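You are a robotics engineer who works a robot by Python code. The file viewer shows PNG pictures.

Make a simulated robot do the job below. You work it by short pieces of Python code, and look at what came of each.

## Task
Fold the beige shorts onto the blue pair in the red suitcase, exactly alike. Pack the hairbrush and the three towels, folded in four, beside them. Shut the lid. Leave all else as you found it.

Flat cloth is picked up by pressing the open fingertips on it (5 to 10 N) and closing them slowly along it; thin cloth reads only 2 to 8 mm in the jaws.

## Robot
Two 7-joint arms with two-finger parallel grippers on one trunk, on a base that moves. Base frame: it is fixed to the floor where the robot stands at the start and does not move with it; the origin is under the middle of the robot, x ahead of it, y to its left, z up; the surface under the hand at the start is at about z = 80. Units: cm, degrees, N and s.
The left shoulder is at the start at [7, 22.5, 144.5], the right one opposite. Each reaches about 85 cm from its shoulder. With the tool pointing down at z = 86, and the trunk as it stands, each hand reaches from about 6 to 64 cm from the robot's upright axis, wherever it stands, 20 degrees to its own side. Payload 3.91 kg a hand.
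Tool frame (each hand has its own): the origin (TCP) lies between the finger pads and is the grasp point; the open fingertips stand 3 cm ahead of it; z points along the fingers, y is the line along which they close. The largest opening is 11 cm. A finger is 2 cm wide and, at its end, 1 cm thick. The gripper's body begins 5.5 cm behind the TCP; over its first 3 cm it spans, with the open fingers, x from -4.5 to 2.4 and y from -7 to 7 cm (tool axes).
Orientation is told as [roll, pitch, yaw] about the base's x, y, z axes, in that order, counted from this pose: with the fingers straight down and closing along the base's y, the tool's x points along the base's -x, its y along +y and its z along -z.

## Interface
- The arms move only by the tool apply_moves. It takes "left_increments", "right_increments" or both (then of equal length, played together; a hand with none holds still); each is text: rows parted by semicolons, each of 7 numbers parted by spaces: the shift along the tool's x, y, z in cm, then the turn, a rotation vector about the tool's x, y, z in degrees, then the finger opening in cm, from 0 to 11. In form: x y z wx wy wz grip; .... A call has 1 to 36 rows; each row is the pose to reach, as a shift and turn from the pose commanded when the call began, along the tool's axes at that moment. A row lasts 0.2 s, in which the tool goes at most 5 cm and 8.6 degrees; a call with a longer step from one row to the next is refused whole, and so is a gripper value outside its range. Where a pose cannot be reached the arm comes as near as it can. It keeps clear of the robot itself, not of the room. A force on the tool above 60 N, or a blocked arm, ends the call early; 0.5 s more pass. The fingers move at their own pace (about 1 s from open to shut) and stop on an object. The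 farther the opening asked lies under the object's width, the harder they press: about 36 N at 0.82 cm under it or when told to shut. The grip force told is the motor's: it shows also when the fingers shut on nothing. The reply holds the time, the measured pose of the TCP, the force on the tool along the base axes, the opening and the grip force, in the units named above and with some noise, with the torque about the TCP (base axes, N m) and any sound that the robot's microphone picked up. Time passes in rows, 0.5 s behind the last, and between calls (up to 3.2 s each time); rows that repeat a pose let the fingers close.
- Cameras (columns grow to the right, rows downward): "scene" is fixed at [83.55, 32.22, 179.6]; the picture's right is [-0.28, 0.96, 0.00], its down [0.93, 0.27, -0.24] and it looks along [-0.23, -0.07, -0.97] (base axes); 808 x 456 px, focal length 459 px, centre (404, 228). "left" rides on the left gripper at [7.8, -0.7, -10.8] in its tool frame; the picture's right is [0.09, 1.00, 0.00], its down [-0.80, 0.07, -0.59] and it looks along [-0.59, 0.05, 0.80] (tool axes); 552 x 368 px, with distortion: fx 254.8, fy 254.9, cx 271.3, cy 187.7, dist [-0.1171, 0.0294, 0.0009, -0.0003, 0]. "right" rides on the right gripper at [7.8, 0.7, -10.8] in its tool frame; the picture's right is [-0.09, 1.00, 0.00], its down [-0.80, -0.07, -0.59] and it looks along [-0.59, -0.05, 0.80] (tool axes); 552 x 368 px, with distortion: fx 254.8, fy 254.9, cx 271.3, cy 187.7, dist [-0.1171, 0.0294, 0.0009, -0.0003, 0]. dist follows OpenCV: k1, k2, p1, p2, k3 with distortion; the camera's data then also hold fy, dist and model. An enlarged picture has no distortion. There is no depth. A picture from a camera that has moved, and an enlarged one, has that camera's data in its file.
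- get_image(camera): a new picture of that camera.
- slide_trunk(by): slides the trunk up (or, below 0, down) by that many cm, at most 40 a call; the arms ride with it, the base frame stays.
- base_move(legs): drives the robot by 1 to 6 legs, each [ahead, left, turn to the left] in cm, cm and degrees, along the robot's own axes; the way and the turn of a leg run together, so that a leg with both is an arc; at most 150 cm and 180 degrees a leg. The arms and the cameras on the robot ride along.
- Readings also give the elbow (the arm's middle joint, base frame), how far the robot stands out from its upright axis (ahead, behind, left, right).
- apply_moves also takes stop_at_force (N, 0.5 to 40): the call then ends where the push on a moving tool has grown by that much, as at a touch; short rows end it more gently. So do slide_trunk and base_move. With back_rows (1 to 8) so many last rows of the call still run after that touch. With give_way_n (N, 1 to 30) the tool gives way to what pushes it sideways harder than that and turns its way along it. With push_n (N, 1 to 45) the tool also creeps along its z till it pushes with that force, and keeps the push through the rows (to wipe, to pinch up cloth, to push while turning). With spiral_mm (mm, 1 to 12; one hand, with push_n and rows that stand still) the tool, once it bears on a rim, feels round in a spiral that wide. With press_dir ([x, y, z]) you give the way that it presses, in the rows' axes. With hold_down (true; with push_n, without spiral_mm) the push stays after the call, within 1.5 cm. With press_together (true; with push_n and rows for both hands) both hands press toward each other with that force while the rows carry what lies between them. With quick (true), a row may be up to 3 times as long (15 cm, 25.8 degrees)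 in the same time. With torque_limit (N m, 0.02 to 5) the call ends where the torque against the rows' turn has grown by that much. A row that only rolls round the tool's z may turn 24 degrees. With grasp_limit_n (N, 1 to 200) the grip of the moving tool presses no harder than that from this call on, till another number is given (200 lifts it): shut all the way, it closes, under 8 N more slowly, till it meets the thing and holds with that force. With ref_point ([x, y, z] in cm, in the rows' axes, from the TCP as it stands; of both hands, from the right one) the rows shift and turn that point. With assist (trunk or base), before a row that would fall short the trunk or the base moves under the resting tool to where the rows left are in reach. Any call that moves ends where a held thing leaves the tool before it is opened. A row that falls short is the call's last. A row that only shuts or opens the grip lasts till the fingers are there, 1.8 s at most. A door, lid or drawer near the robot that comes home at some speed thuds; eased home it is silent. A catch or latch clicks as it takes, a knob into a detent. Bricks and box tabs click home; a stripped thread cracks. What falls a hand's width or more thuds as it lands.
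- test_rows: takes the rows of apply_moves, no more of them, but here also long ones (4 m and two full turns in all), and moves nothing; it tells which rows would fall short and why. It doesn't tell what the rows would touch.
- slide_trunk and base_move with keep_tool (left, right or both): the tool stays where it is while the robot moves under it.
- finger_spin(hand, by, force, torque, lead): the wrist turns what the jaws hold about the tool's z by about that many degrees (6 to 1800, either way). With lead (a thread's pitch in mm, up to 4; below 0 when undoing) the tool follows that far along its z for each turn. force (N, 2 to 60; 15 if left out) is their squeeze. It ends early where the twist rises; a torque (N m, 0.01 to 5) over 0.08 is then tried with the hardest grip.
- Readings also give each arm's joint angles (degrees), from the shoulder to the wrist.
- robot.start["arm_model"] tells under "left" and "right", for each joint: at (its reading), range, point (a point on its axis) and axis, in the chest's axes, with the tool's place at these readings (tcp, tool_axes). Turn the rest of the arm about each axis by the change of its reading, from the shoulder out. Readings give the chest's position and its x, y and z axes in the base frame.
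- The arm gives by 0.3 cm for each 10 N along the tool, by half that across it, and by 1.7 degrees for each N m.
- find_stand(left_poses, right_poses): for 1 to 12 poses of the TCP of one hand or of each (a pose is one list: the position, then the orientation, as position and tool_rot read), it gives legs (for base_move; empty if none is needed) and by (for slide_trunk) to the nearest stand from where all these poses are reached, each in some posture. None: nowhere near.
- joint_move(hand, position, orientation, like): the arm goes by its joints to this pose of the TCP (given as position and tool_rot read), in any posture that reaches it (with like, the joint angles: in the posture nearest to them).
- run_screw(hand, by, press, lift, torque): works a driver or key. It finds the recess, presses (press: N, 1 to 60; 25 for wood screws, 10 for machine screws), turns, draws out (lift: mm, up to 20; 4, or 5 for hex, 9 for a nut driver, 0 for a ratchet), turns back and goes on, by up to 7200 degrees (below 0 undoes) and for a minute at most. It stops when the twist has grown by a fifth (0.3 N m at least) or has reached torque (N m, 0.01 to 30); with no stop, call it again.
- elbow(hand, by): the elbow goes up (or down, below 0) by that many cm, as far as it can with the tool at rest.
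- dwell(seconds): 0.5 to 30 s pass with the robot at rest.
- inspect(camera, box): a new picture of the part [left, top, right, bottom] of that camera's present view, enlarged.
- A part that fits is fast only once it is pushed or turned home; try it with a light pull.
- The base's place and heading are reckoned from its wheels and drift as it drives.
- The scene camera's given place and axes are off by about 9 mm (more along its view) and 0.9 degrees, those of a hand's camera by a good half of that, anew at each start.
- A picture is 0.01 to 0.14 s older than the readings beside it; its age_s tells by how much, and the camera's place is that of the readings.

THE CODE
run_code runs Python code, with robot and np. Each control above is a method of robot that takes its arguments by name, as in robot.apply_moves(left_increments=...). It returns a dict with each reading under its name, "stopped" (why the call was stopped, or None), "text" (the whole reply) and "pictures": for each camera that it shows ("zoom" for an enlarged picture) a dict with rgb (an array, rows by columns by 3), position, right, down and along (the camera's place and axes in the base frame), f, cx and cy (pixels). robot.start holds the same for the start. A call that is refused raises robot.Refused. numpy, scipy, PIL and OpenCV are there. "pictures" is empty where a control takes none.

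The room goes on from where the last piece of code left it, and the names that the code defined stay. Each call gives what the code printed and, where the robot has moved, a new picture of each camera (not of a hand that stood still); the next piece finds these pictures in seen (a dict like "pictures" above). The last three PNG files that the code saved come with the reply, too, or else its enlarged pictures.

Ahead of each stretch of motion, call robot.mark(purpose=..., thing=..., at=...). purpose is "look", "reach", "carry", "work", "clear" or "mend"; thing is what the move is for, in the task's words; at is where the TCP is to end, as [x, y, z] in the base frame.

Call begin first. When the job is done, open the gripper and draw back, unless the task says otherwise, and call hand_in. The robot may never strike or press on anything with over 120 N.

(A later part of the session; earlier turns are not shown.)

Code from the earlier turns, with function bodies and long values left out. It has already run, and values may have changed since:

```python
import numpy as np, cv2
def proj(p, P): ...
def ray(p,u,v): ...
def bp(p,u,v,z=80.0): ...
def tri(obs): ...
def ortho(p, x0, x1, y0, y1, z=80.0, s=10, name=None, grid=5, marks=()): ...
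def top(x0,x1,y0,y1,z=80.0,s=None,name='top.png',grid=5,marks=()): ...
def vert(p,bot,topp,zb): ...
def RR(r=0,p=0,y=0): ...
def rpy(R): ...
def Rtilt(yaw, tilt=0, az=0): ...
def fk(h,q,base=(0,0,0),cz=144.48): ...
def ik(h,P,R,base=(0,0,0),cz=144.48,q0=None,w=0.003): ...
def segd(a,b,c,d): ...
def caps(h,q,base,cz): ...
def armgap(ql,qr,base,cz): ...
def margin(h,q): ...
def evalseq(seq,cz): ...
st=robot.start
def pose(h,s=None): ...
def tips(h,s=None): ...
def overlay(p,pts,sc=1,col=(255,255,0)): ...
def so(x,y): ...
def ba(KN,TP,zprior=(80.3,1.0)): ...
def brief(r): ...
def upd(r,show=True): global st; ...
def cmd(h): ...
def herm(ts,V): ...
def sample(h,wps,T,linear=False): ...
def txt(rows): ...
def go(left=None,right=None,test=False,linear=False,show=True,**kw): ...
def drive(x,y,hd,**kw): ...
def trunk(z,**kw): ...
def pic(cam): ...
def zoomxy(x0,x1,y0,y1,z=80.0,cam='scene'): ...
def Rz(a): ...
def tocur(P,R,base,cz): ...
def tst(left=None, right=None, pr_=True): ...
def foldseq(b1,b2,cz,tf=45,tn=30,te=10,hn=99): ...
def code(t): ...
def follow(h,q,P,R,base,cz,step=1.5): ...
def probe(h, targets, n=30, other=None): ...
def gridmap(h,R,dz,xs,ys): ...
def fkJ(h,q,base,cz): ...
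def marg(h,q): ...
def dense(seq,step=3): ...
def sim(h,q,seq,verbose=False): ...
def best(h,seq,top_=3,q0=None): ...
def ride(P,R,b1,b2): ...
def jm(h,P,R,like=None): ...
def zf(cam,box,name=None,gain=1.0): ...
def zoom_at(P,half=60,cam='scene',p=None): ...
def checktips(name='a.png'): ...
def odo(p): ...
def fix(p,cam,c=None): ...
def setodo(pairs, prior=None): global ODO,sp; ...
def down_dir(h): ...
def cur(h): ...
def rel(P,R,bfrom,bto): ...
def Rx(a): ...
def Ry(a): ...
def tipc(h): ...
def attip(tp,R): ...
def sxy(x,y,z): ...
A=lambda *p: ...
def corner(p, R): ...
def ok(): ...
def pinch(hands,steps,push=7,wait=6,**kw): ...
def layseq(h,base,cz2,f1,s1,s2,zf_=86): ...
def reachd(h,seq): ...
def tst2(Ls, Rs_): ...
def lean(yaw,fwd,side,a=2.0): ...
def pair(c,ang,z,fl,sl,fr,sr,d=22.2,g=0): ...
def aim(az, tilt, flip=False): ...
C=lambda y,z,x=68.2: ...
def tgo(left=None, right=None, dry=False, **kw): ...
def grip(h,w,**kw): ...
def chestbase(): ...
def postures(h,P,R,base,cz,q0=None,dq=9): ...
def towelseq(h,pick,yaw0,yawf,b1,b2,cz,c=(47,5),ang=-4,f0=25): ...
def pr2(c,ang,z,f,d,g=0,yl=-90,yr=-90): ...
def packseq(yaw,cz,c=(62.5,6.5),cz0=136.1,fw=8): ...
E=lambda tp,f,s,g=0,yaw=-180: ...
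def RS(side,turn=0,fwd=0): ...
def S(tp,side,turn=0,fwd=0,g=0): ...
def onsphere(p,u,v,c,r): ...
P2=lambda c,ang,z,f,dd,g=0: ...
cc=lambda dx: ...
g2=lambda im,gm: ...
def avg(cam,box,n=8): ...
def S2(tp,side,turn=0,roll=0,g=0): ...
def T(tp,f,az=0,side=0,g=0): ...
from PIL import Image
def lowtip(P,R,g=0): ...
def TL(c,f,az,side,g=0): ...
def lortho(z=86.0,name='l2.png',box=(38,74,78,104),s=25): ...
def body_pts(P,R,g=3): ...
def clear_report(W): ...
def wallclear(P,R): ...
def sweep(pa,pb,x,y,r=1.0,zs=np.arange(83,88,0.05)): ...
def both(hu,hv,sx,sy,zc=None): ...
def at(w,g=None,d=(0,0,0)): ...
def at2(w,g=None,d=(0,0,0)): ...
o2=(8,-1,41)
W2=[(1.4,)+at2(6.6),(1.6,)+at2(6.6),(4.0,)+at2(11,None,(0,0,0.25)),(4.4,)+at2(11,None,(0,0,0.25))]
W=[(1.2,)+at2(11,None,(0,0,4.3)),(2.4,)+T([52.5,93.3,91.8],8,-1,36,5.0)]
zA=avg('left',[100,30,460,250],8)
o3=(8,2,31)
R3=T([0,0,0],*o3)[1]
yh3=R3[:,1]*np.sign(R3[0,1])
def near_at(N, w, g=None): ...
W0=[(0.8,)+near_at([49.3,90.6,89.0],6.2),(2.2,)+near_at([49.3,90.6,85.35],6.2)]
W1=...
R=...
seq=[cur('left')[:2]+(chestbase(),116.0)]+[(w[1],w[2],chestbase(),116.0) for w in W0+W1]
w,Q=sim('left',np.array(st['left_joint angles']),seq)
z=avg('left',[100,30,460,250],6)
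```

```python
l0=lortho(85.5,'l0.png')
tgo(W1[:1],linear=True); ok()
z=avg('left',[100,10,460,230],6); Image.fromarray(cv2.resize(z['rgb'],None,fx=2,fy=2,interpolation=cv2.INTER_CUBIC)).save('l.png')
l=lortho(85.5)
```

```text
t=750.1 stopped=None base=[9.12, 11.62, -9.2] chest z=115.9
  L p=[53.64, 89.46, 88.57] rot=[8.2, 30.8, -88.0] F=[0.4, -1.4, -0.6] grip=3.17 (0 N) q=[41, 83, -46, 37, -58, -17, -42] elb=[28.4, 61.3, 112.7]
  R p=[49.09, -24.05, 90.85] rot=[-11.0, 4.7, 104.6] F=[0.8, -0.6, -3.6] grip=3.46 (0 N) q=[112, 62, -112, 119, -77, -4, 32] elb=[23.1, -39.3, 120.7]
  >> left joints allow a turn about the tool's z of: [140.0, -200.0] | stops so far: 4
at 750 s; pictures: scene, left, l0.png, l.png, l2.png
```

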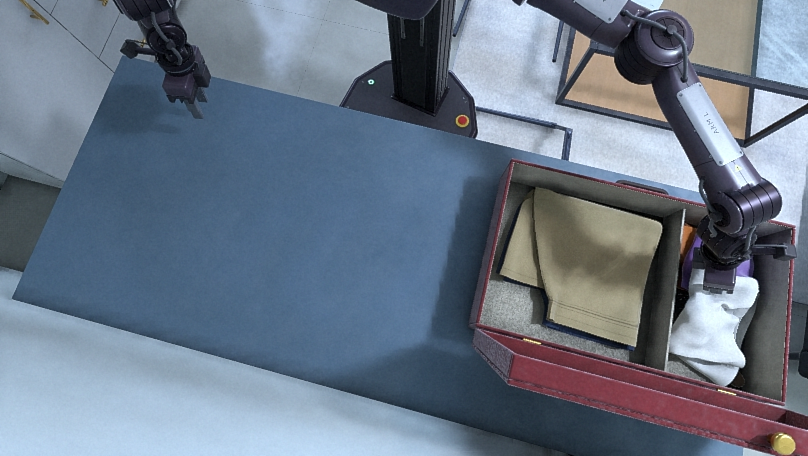

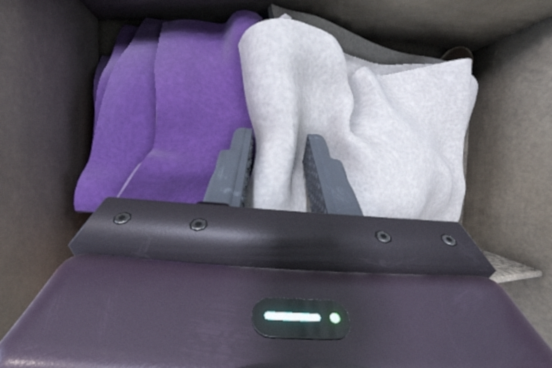

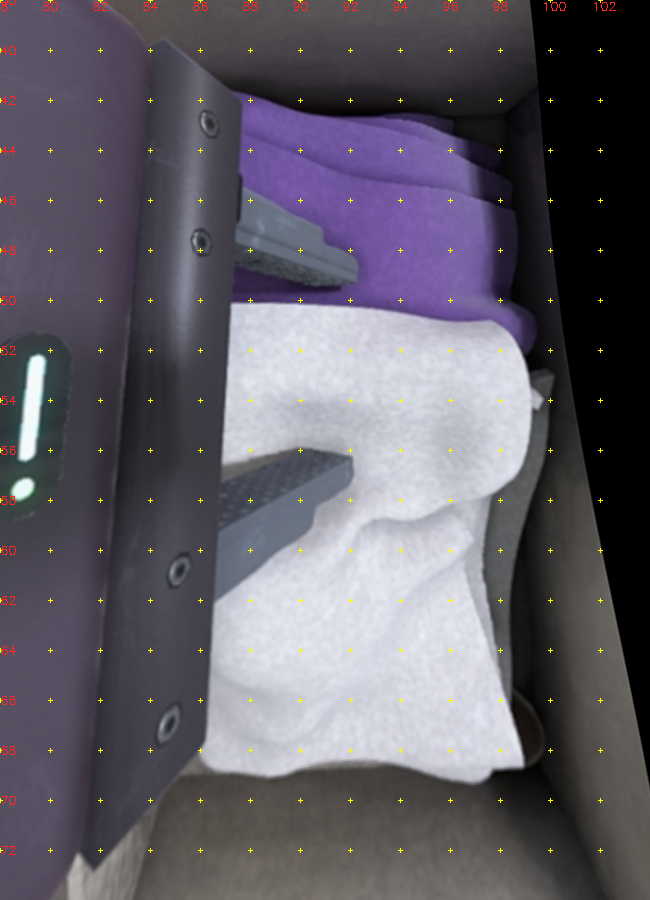

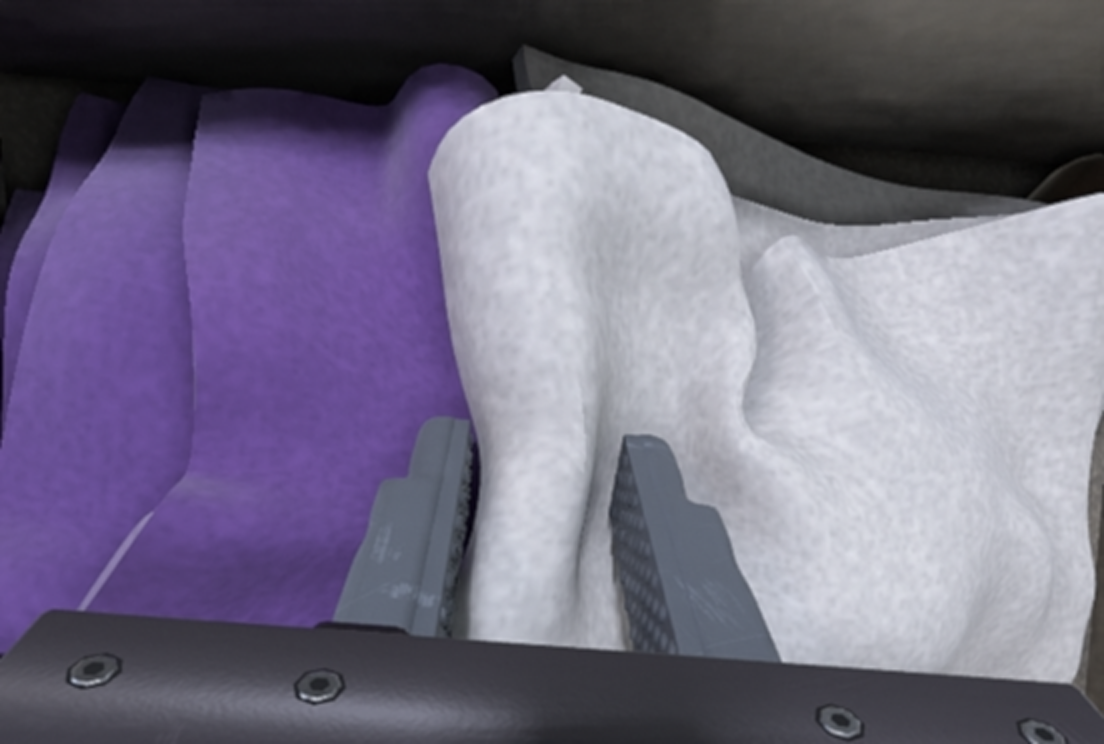

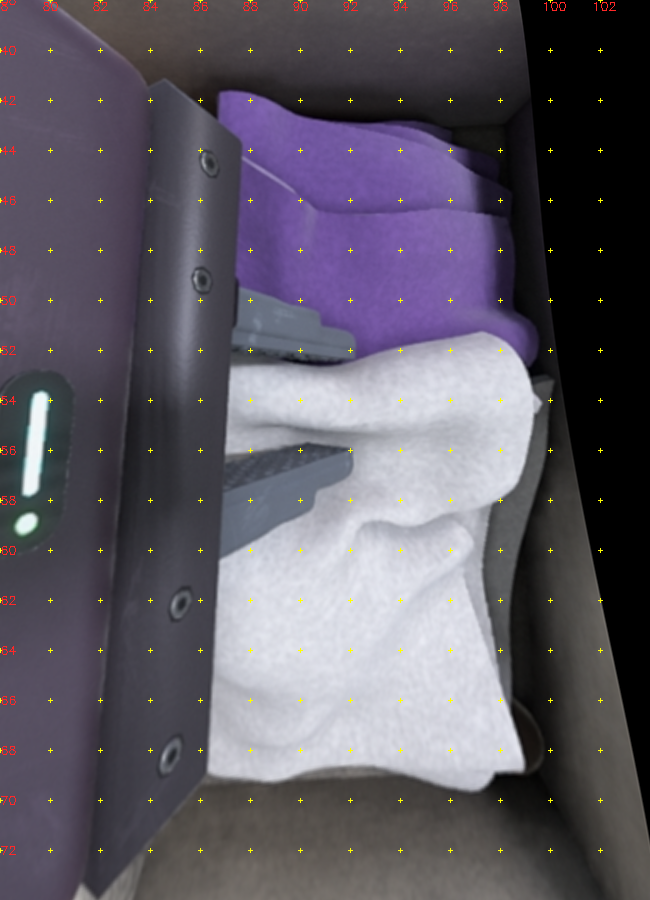

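```python
W=[(0.8,)+near_at([52.35,90.5,86.0],3.15),(2.0,)+near_at([54.0,90.45,86.05],1.5),(2.6,)+near_at([54.2,90.45,86.1],1.2,0),(3.2,)+near_at([54.2,90.45,86.1],1.2,0),(4.4,)+near_at([54.2,90.45,88.6],1.2,0)]
tgo(W,linear=True); ok()
z=avg('left',[100,10,460,230],6); Image.fromarray(cv2.resize(z['rgb'],None,fx=2,fy=2,interpolation=cv2.INTER_CUBIC)).save('l.png')
l=lortho(85.5)
p=top(38,78,76,106,z=86,name='top.png',grid=2)
```

```text
t=755.4 stopped=None base=[9.12, 11.62, -9.2] chest z=115.9
  L p=[54.67, 89.46, 91.63] rot=[8.0, 31.1, -87.8] F=[2.1, -0.2, -2.9] grip=1.30 (25 N) q=[47, 82, -42, 35, -62, -24, -48] elb=[29.1, 61.1, 112.9]
  R p=[49.1, -24.05, 90.85] rot=[-11.0, 4.7, 104.6] F=[1.3, -1.0, -3.5] grip=3.46 (0 N) q=[112, 62, -112, 119, -77, -4, 32] elb=[23.1, -39.3, 120.7]
  >> left joints allow a turn about the tool's z of: [130.0, -210.0] | stops so far: 4
at 755 s; pictures: scene, left, l.png, l2.png, top.png
```

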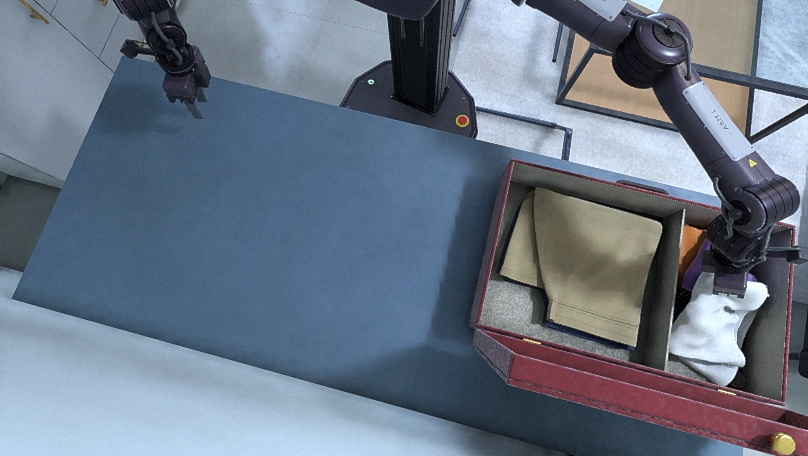

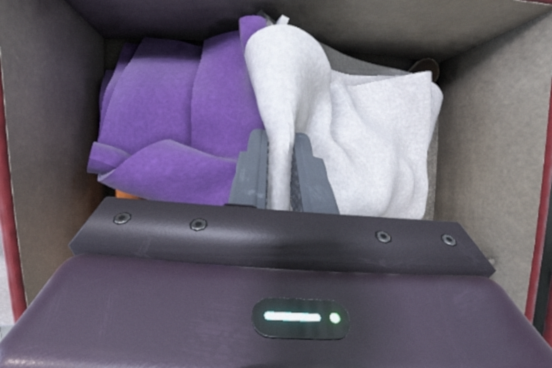

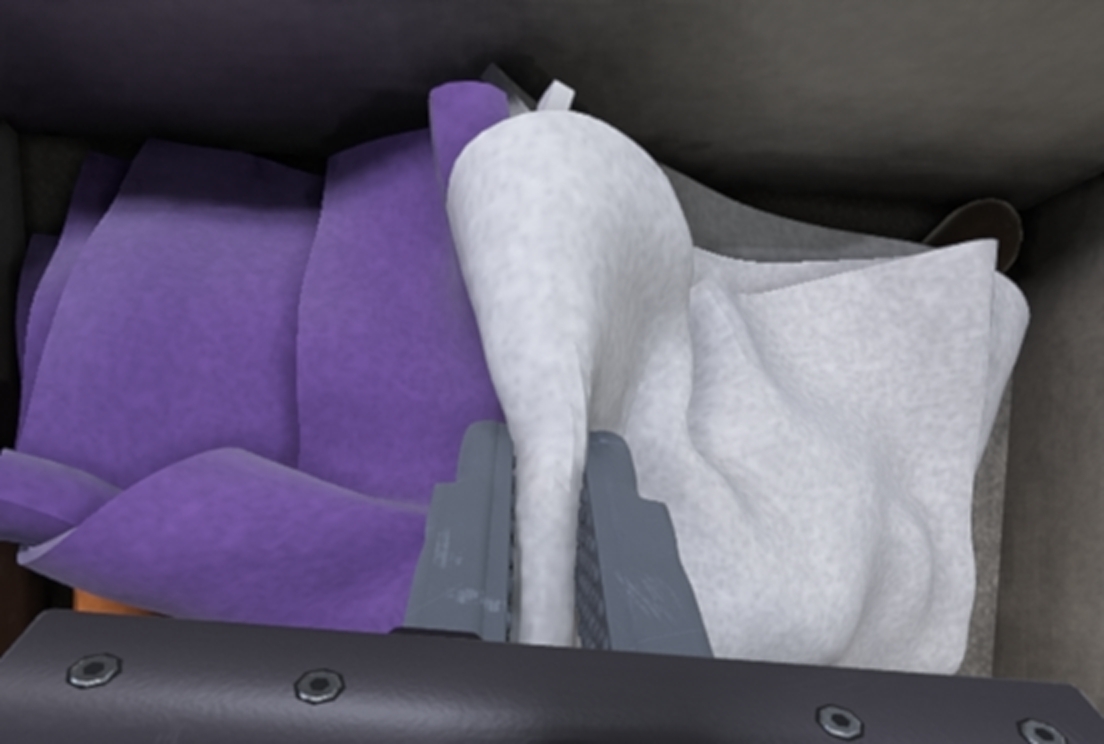

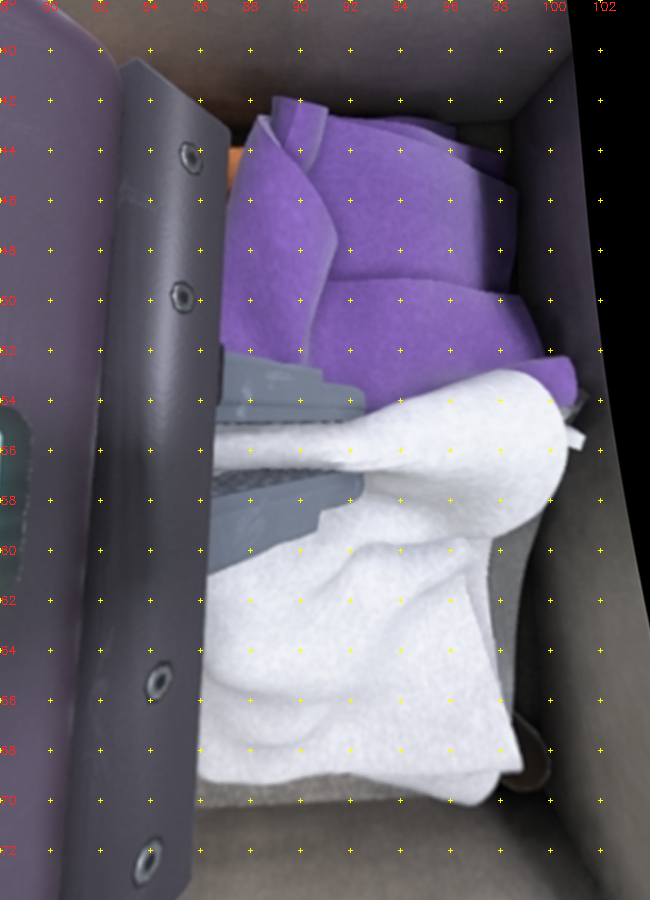

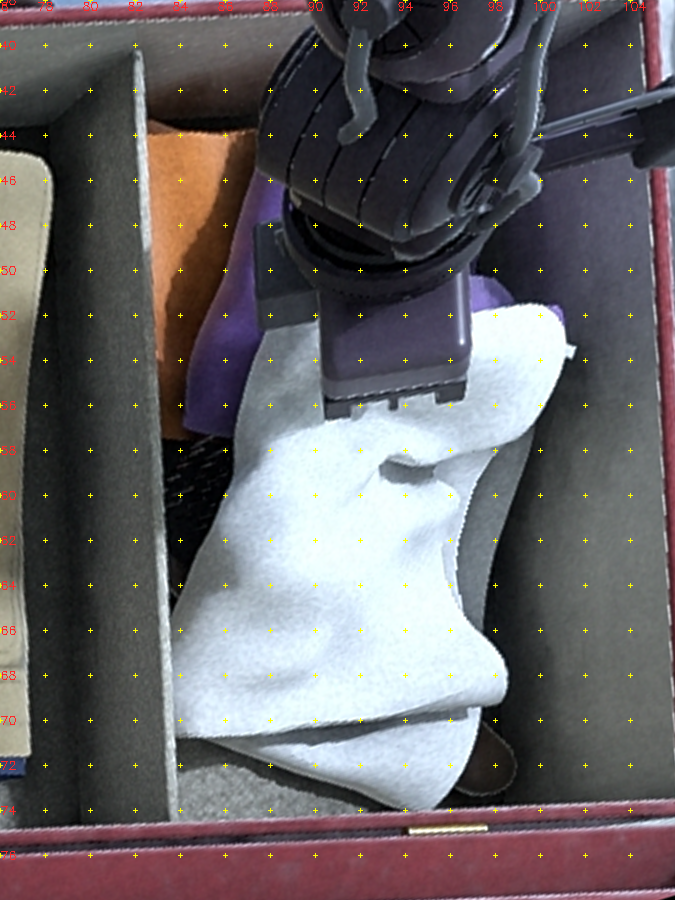

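```python
robot.mark(purpose='mend',thing='purple towel',at=[51.5,89.3,88.4])
W=[(1.4,)+near_at([54.1,90.2,85.1],1.3,0),(1.6,)+near_at([54.0,90.1,85.0],1.5),(4.6,)+near_at([47.6,89.6,84.9],8.0),(5.8,)+near_at([47.6,89.6,88.6],8.0)]
print([wallclear(*w[1:3]) for w in W])
assert min(min(wallclear(w[1],w[2])[:3]) for w in W)>0.9
tgo(W,linear=True); ok()
z=avg('left',[60,10,460,230],6); Image.fromarray(cv2.resize(z['rgb'],None,fx=2,fy=2,interpolation=cv2.INTER_CUBIC)).save('l.png')
l=lortho(85.5)
p=top(38,78,76,106,z=86,name='top.png',grid=2)
```

```text
[(np.float64(5.7), np.float64(2.3), np.float64(11.9), np.float64(89.8)), (np.float64(5.7), np.float64(2.2), np.float64(12.0), np.float64(89.7)), (np.float64(2.6), np.float64(2.2), np.float64(12.7), np.float64(90.0)), (np.float64(3.7), np.float64(5.8), np.float64(13.8), np.float64(93.7))]
t=762.2 stopped=None base=[9.12, 11.62, -9.2] chest z=116.0
  L p=[51.38, 88.58, 92.13] rot=[7.8, 30.8, -88.4] F=[1.0, -1.6, -2.4] grip=8.03 (0 N) q=[41, 93, -54, 51, -60, -11, -33] elb=[25.0, 62.3, 116.51]
  R p=[49.09, -24.05, 90.85] rot=[-11.0, 4.7, 104.6] F=[1.6, -1.8, -3.8] grip=3.46 (0 N) q=[112, 62, -112, 119, -77, -4, 32] elb=[23.1, -39.3, 120.8]
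  >> left joints allow a turn about the tool's z of: [240.0, -200.0] | stops so far: 4
at 762 s; pictures: scene, left, l.png, l2.png, top.png
```

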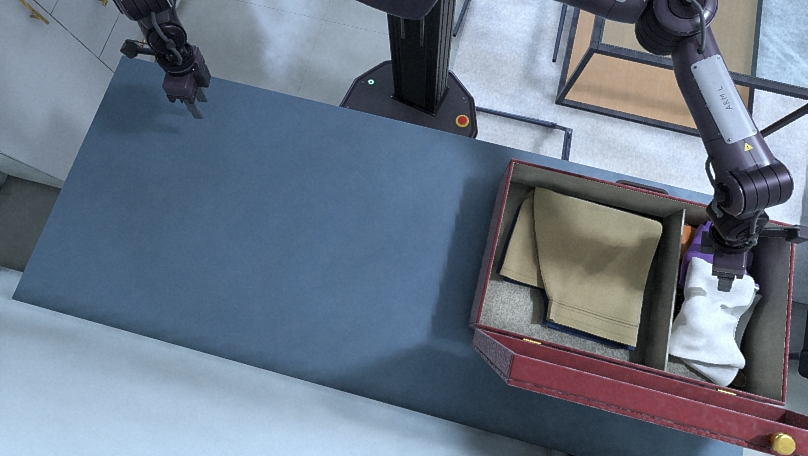

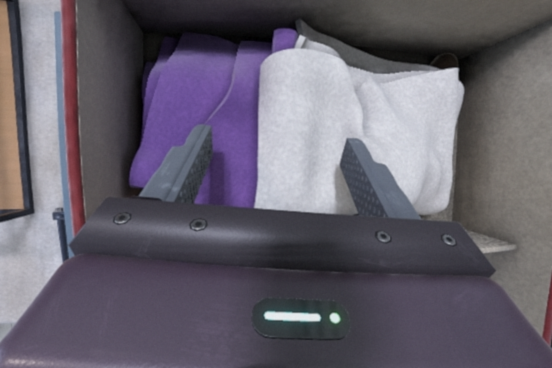

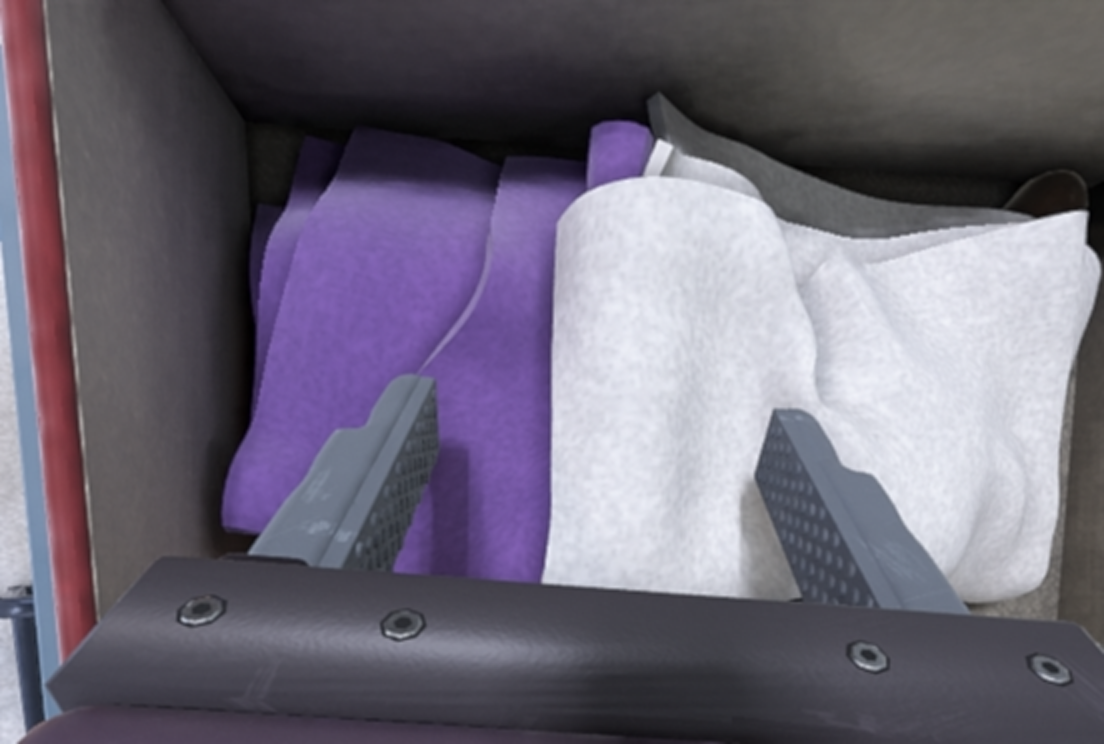

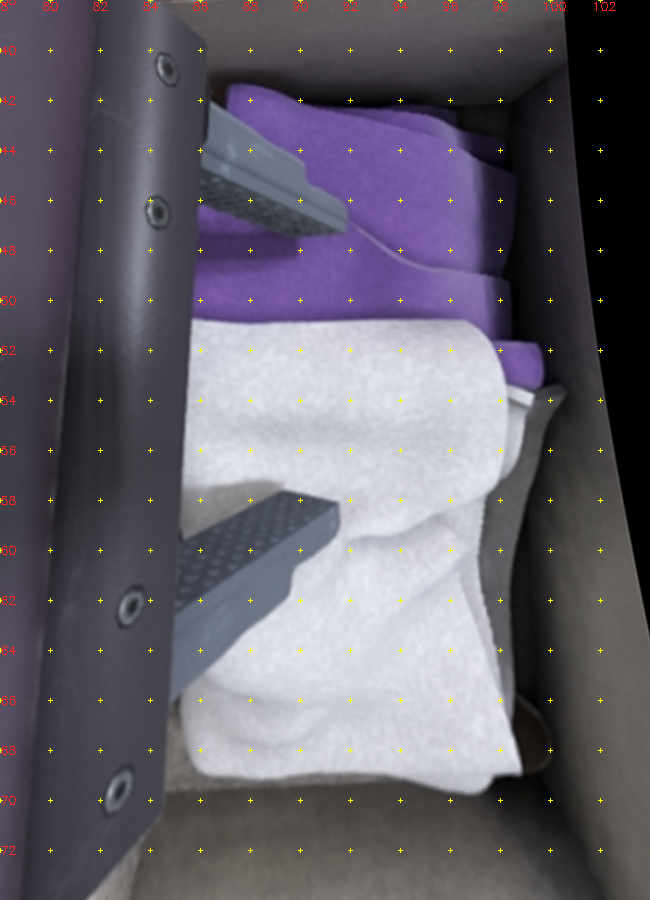

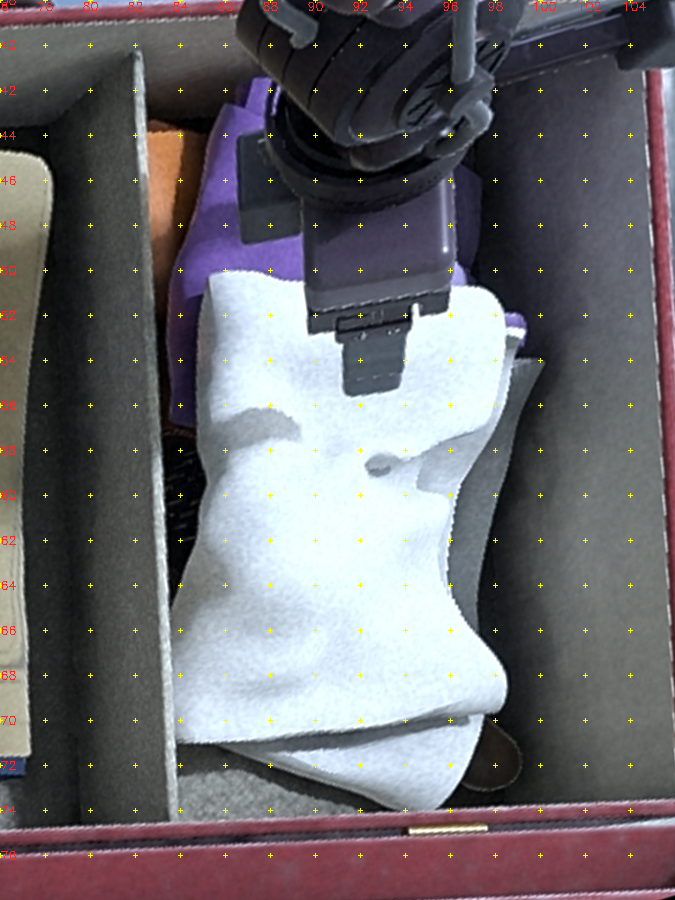

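```python
o3=(0,2,31); R3=T([0,0,0],*o3)[1]; yh3=R3[:,1]*np.sign(R3[0,1])
W0=[(1.2,)+near_at([49.3,86.4,88.8],6.4),(2.2,)+near_at([49.3,86.4,86.05],6.4)]
W1=[(2.4,)+near_at([54.1,86.5,86.0],1.6),(3.0,)+near_at([54.4,86.5,86.0],1.3,0),(3.6,)+near_at([54.4,86.5,86.0],1.3,0)]
for w in W0+W1:
    P,R,g=w[1:]; g=max(g,1.2); print(np.round([P+R@[x,sg*g/2,3] for sg in(-1,1) for x in(-1,)],2).tolist(),wallclear(P,R))
seq=[cur('left')[:2]+(chestbase(),116.0)]+[(w[1],w[2],chestbase(),116.0) for w in W0+W1]
w,Q=sim('left',np.array(st['left_joint angles']),seq,True); print(w)
assert w[0]>8 and min(min(wallclear(w[1],w[2])[:3]) for w in W0+W1)>0.9
robot.mark(purpose='mend',thing='grey towel',at=[round(float(v),1) for v in W1[-1][1]])
tgo(W0); ok()
z=avg('left',[100,10,460,230],6); Image.fromarray(cv2.resize(z['rgb'],None,fx=2,fy=2,interpolation=cv2.INTER_CUBIC)).save('l.png')
```

```text
[[49.3, 86.4, 88.8], [55.7, 86.62, 88.8]] (np.float64(5.8), np.float64(6.5), np.float64(16.8), np.float64(94.3))
[[49.3, 86.4, 86.05], [55.7, 86.62, 86.05]] (np.float64(4.9), np.float64(3.9), np.float64(15.9), np.float64(91.5))
[[54.1, 86.5, 86.0], [55.7, 86.56, 86.0]] (np.float64(7.3), np.float64(3.8), np.float64(15.9), np.float64(91.5))
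[[54.45, 86.5, 86.0], [55.65, 86.54, 86.0]] (np.float64(7.4), np.float64(3.8), np.float64(15.9), np.float64(91.5))
[[54.45, 86.5, 86.0], [55.65, 86.54, 86.0]] (np.float64(7.4), np.float64(3.8), np.float64(15.9), np.float64(91.5))
     [51.2 88.8 92.1] [ 43.  93. -51.  49. -62. -15. -36.] 22 j5 elb [ 24.  59. 117.]
     [52.5 85.8 91.9] [ 49.  85. -43.  43. -73. -33. -38.] 11 j5 elb [ 28.  58. 114.]
     [52.5 85.8 89.1] [ 46.  84. -45.  43. -70. -30. -37.] 14 j5 elb [ 28.  58. 114.]
     [54.9 85.8 89.1] [ 53.  78. -43.  34. -68. -37. -45.] 16 j5 elb [ 30.  57. 113.]
     [55.1 85.8 89.1] [ 53.  77. -43.  34. -68. -38. -46.] 16 j5 elb [ 30.  57. 113.]
     [55.1 85.8 89.1] [ 53.  77. -43.  34. -68. -38. -46.] 16 j5 elb [ 30.  57. 113.]
(10.7, 'j5', '2/7')
t=764.7 stopped=None base=[9.12, 11.62, -9.2] chest z=116.0
  L p=[52.63, 85.58, 89.17] rot=[0.3, 30.7, -88.5] F=[3.6, -0.8, -0.5] grip=6.41 (0 N) q=[43, 84, -47, 46, -68, -25, -33] elb=[28.0, 61.5, 113.4]
  R p=[49.09, -24.06, 90.85] rot=[-11.0, 4.7, 104.6] F=[1.2, -1.7, -3.4] grip=3.46 (0 N) q=[112, 62, -112, 119, -77, -4, 32] elb=[23.1, -39.3, 120.8]
  >> left joints allow a turn about the tool's z of: [140.0, -190.0] | stops so far: 4
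at 765 s; pictures: scene, left, l.png
```

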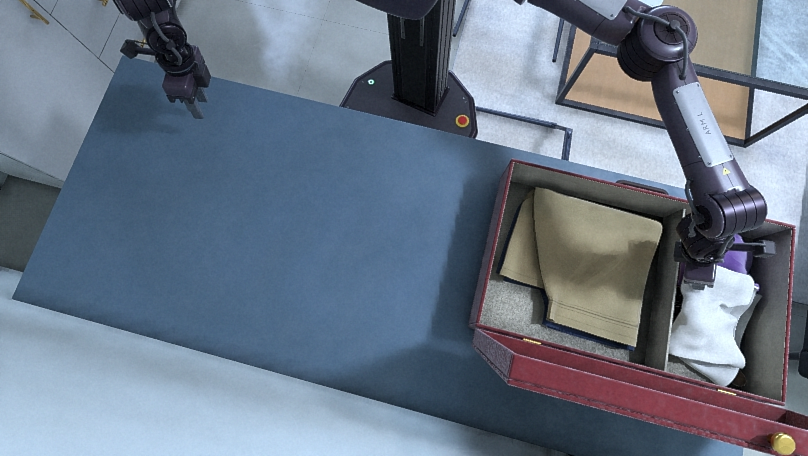

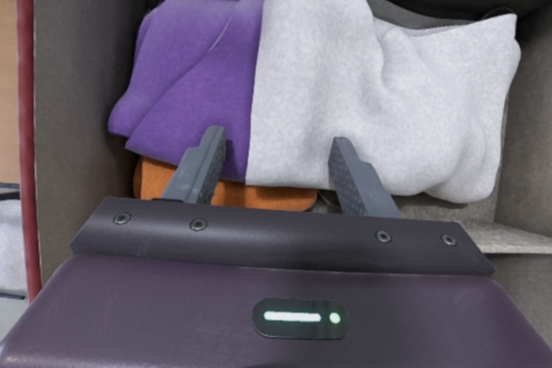

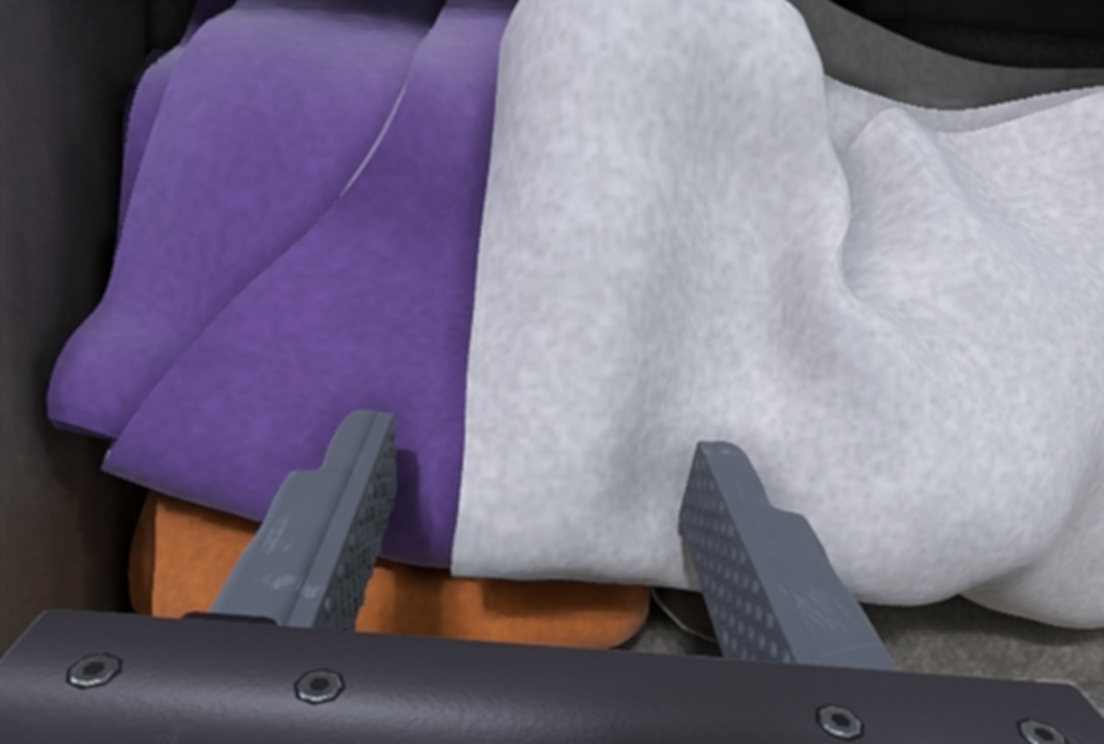

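```python
W1=[(2.4,)+near_at([54.1,86.2,86.0],1.6),(3.0,)+near_at([54.4,86.2,86.0],1.3,0),(3.6,)+near_at([54.4,86.2,86.0],1.3,0),(5.2,)+near_at([54.4,86.2,89.8],1.3,0)]
tgo(W1,linear=True); ok()
z=avg('left',[100,10,460,230],6); Image.fromarray(cv2.resize(z['rgb'],None,fx=2,fy=2,interpolation=cv2.INTER_CUBIC)).save('l.png')
p=top(38,78,76,106,z=86,name='top.png',grid=2)
```

```text
t=770.7 stopped=None base=[9.12, 11.62, -9.2] chest z=116.0
  L p=[55.29, 85.28, 92.9] rot=[0.1, 30.9, -88.5] F=[2.3, -0.7, -2.1] grip=0.76 (27 N) q=[55, 79, -42, 38, -73, -37, -42] elb=[30.5, 60.6, 112.8]
  R p=[49.11, -24.05, 90.85] rot=[-11.0, 4.7, 104.6] F=[1.2, -1.8, -3.4] grip=3.46 (0 N) q=[112, 62, -112, 119, -77, -4, 32] elb=[23.1, -39.3, 120.8]
  >> left joints allow a turn about the tool's z of: [140.0, -210.0] | stops so far: 4
at 771 s; pictures: scene, left, l.png, top.png
```

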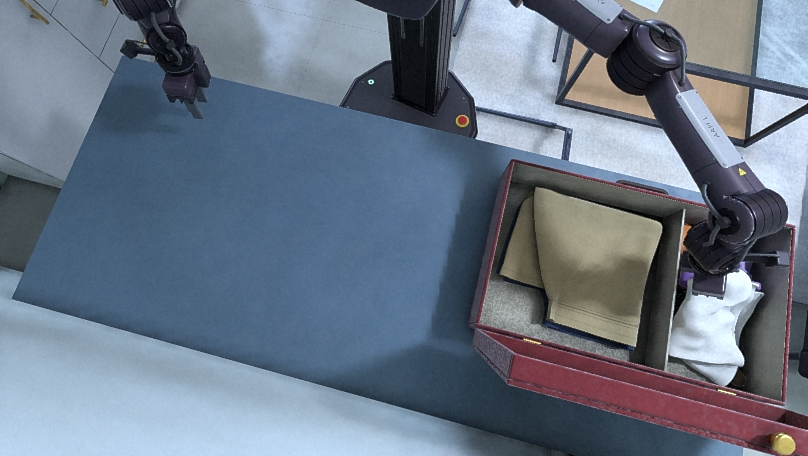

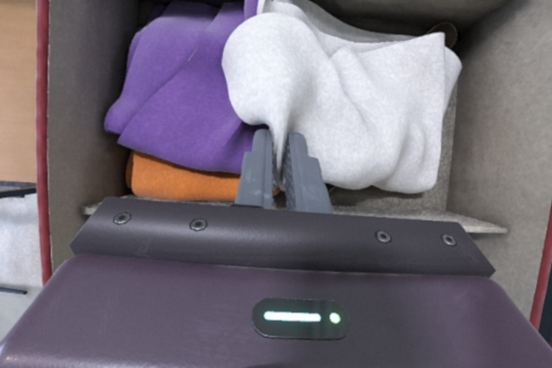

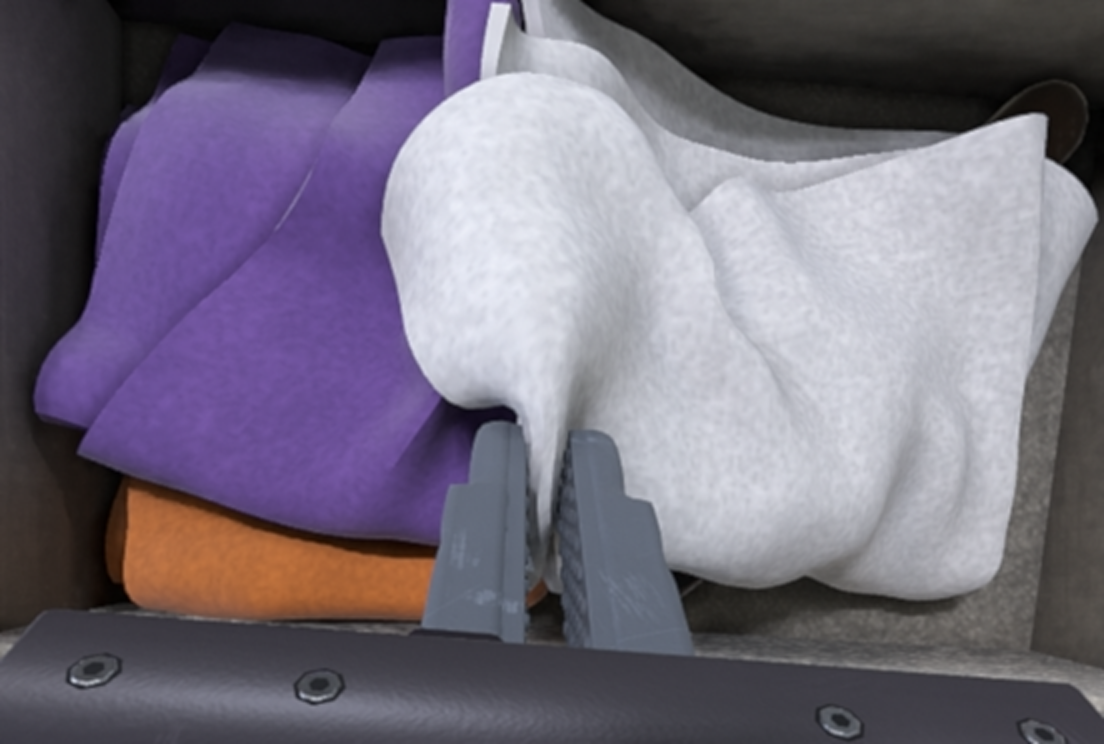

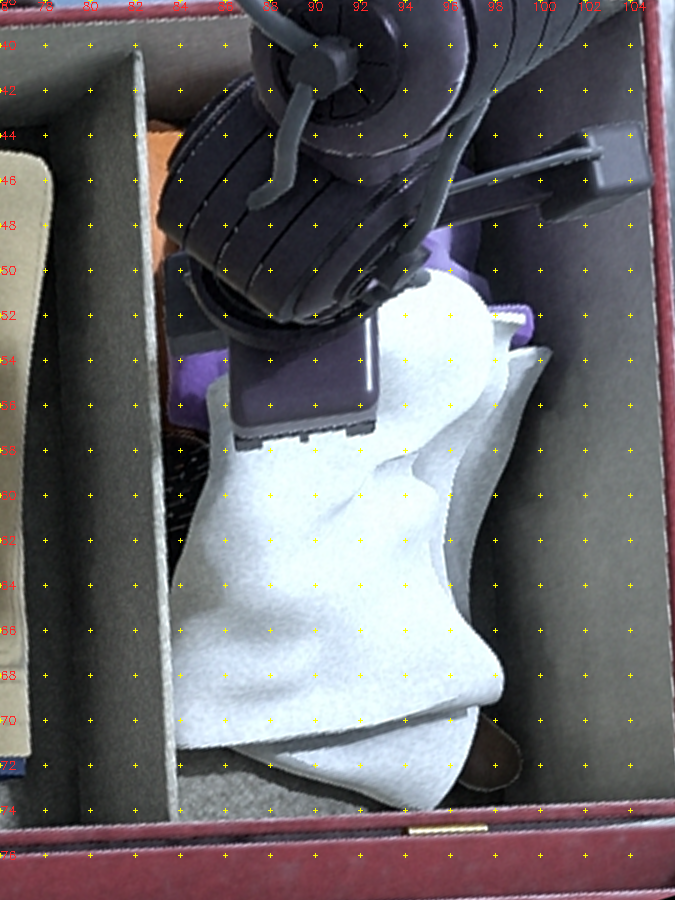

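```python
robot.mark(purpose='mend',thing='grey towel',at=[55.3,85,115])
trunk(138); ok()
z=zf('scene',[620,170,808,400],'z.png')
z=avg('left',[60,0,480,280],3); Image.fromarray(z['rgb']).save('l.png')
```

```text
t=774.2 stopped=None base=[9.12, 11.62, -9.2] chest z=137.9
  L p=[55.26, 85.24, 114.73] rot=[0.2, 30.9, -88.6] F=[2.6, -0.7, -2.1] grip=0.76 (26 N) q=[56, 79, -43, 36, -72, -37, -44] elb=[30.7, 60.4, 134.7]
  R p=[49.17, -24.01, 112.72] rot=[-11.0, 4.7, 104.6] F=[3.3, -1.0, -2.2] grip=3.46 (0 N) q=[111, 61, -112, 120, -77, -4, 33] elb=[23.6, -39.1, 142.8]
  >> stops so far: 4
at 776 s; pictures: scene, right, left, z.png, l.png
```

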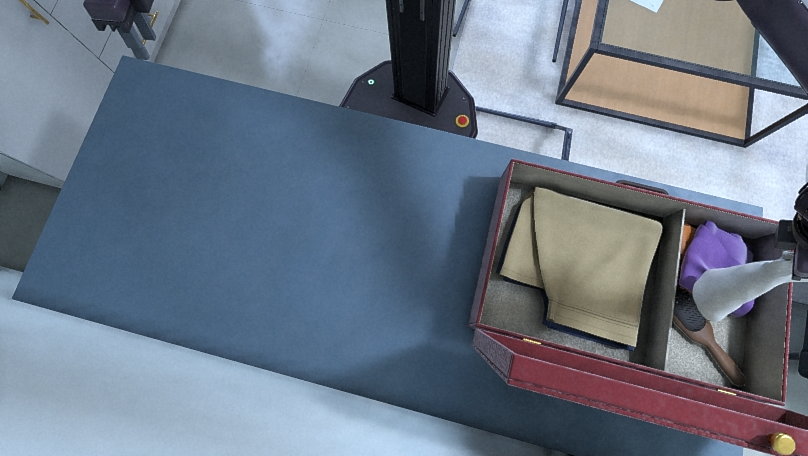

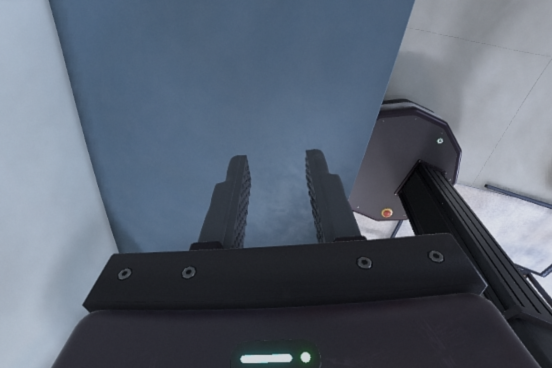

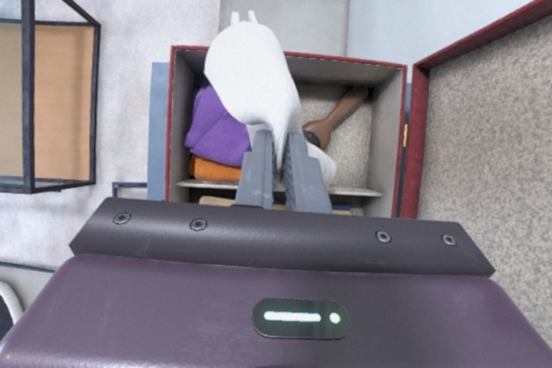

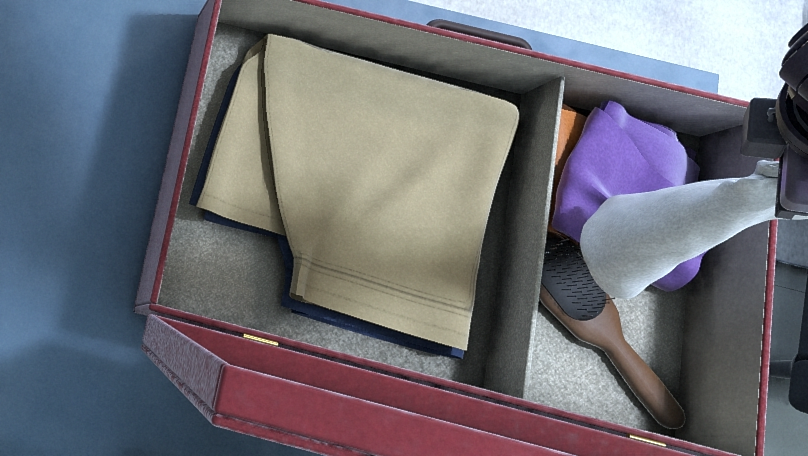

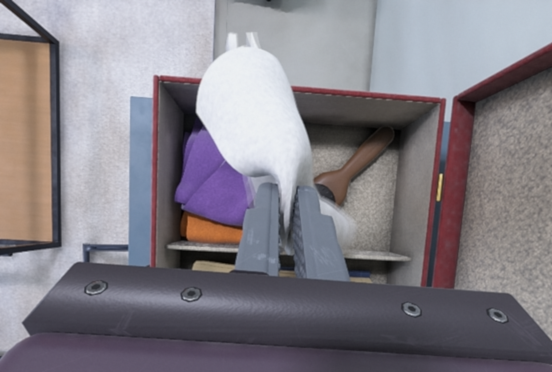

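```python
W=[T([52,70,116],5,0,22),T([48,45,116],6,0,8),T([46,22,110],6,0,0),T([46,20,102],8,0,0),T([54,20,92],10,0,0),T([64,20,84],12,0,0),T([70,20,82.5],12,0,0)]
seq=[cur('left')[:2]+(chestbase(),138.0)]+[(w[0],w[1],chestbase(),138.0) for w in W]
w,Q=sim('left',np.array(st['left_joint angles']),seq,True); print(w)
tgo([(t,)+x for t,x in zip((1.4,2.8,4.4),W[:3])],dry=True)
p=top(38,78,76,106,z=85,name='top.png',grid=2)
```

```text
[ 55.3  85.2 114.7] [ 60.  78. -43.  34. -72. -41. -47.] 12 j5 elb [ 30.  56. 136.]
     [ 51.7  68.9 118.8] [ 40. 104. -42.  90. -84. -11.  -1.] 0 j5 elb [ 21.  58. 144.]
     [ 47.7  44.6 119. ] [ 24. 110. -19. 129. -84.   8.  42.] 0 j5 elb [ 21.  57. 147.]
     [ 45.7  22.  113. ] [-40. 136.  38. 139. -57.   6.  92.] 5 j4 elb [ 37.  46. 154.]
     [ 45.6  20.  105. ] [-57. 145.  36. 134. -49. -10.  95.] 2 j2 elb [ 43.  41. 150.]
(-12.1, 'reach', '29/40')
4.4 s left hand would fall short: row 7, 8, 9, 10, 11, 12, 13, 14, 15, 16, 17, 18, 19, 20, 21, 22 (row 7: joint 6 at its end (1 is at the shoulder); short by 1.8 cm and 1.0 degrees; another posture of the arm reaches the last pose; with assist the robot looks for a place from which the rows are in reach)
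at 777 s; pictures: scene, top.png
```

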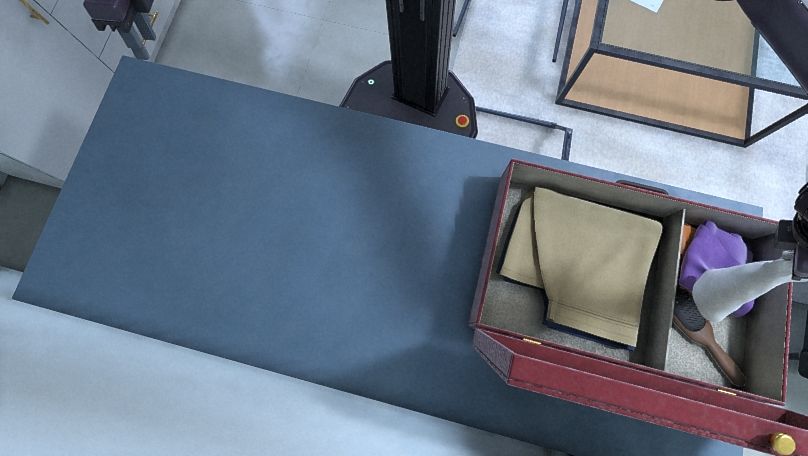

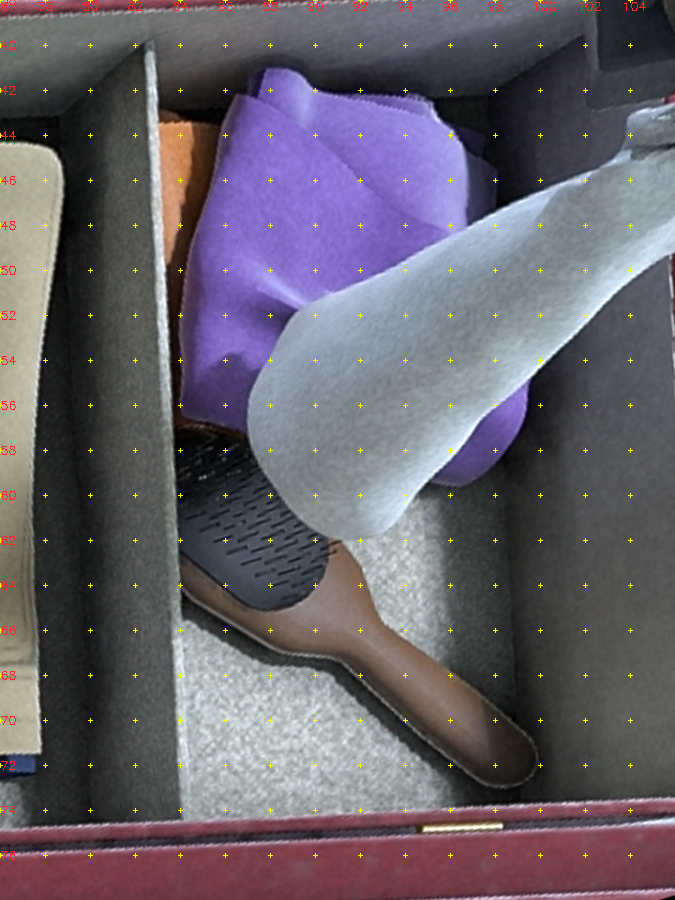

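```python
q0=np.array(st['left_joint angles'])
for azs in ((-20,-50,-75,-85),(-15,-40,-60,-70)):
    W=[T([56,72,116],5,azs[0],27),T([60,50,116],8,azs[1],22),T([63,35,109],8,azs[2],16),T([63,33,101],10,azs[3],12),T([59,25,91],12,azs[3],8),T([54.5,16,84],14,azs[3],4),T([52,10,82.5],14,azs[3],2)]
    seq=[cur('left')[:2]+(chestbase(),138.0)]+[(w[0],w[1],chestbase(),138.0) for w in W]
    w,Q=sim('left',q0,seq,True); print(w)
    tgo([(t,)+x for t,x in zip((1.2,2.4,3.8),W[:3])],dry=True)
```

```text
[ 55.3  85.2 114.7] [ 60.  78. -43.  34. -72. -41. -47.] 12 j5 elb [ 30.  56. 136.]
     [ 55.3  70.8 118.7] [ 47. 103. -49.  87. -74. -14. -25.] 10 j5 elb [ 20.  58. 143.]
     [ 58.9  49.6 118.8] [ 51.  96. -44. 112. -79. -10. -26.] 5 j5 elb [ 23.  58. 140.]
     [ 62.1  35.2 111.9] [ 51.  72. -46. 107. -84. -17. -39.] 0 j5 elb [ 32.  55. 133.]
     [ 62.3  33.5 103.9] [ 45.  68. -51.  99. -73. -15. -56.] 11 j5 elb [ 33.  54. 130.]
     [58.5 25.6 93.9] [ 38.  57. -57.  96. -63. -23. -55.] 21 j5 elb [ 34.  51. 125.]
     [54.2 16.7 86.9] [ 34.  44. -63.  90. -57. -28. -54.] 27 j5 elb [ 35.  46. 120.]
     [51.8 10.7 85.4] [ 34.  35. -65.  87. -57. -33. -50.] 27 j5 elb [ 36.  42. 117.]
(0.4, 'j5', '19/36')
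3.8 s every row is in reach
     [ 55.3  85.2 114.7] [ 60.  78. -43.  34. -72. -41. -47.] 12 j5 elb [ 30.  56. 136.]
     [ 55.4  70.8 118.7] [ 47. 101. -47.  86. -78. -17. -21.] 6 j5 elb [ 21.  58. 142.]
     [ 59.   49.4 118.8] [ 34.  92. -25. 111. -84. -15. -14.] -11 reach elb [ 25.  58. 139.]
(-11.1, 'reach', '14/37')
3.8 s every row is in reach
at 777 s; pictures: scene
```

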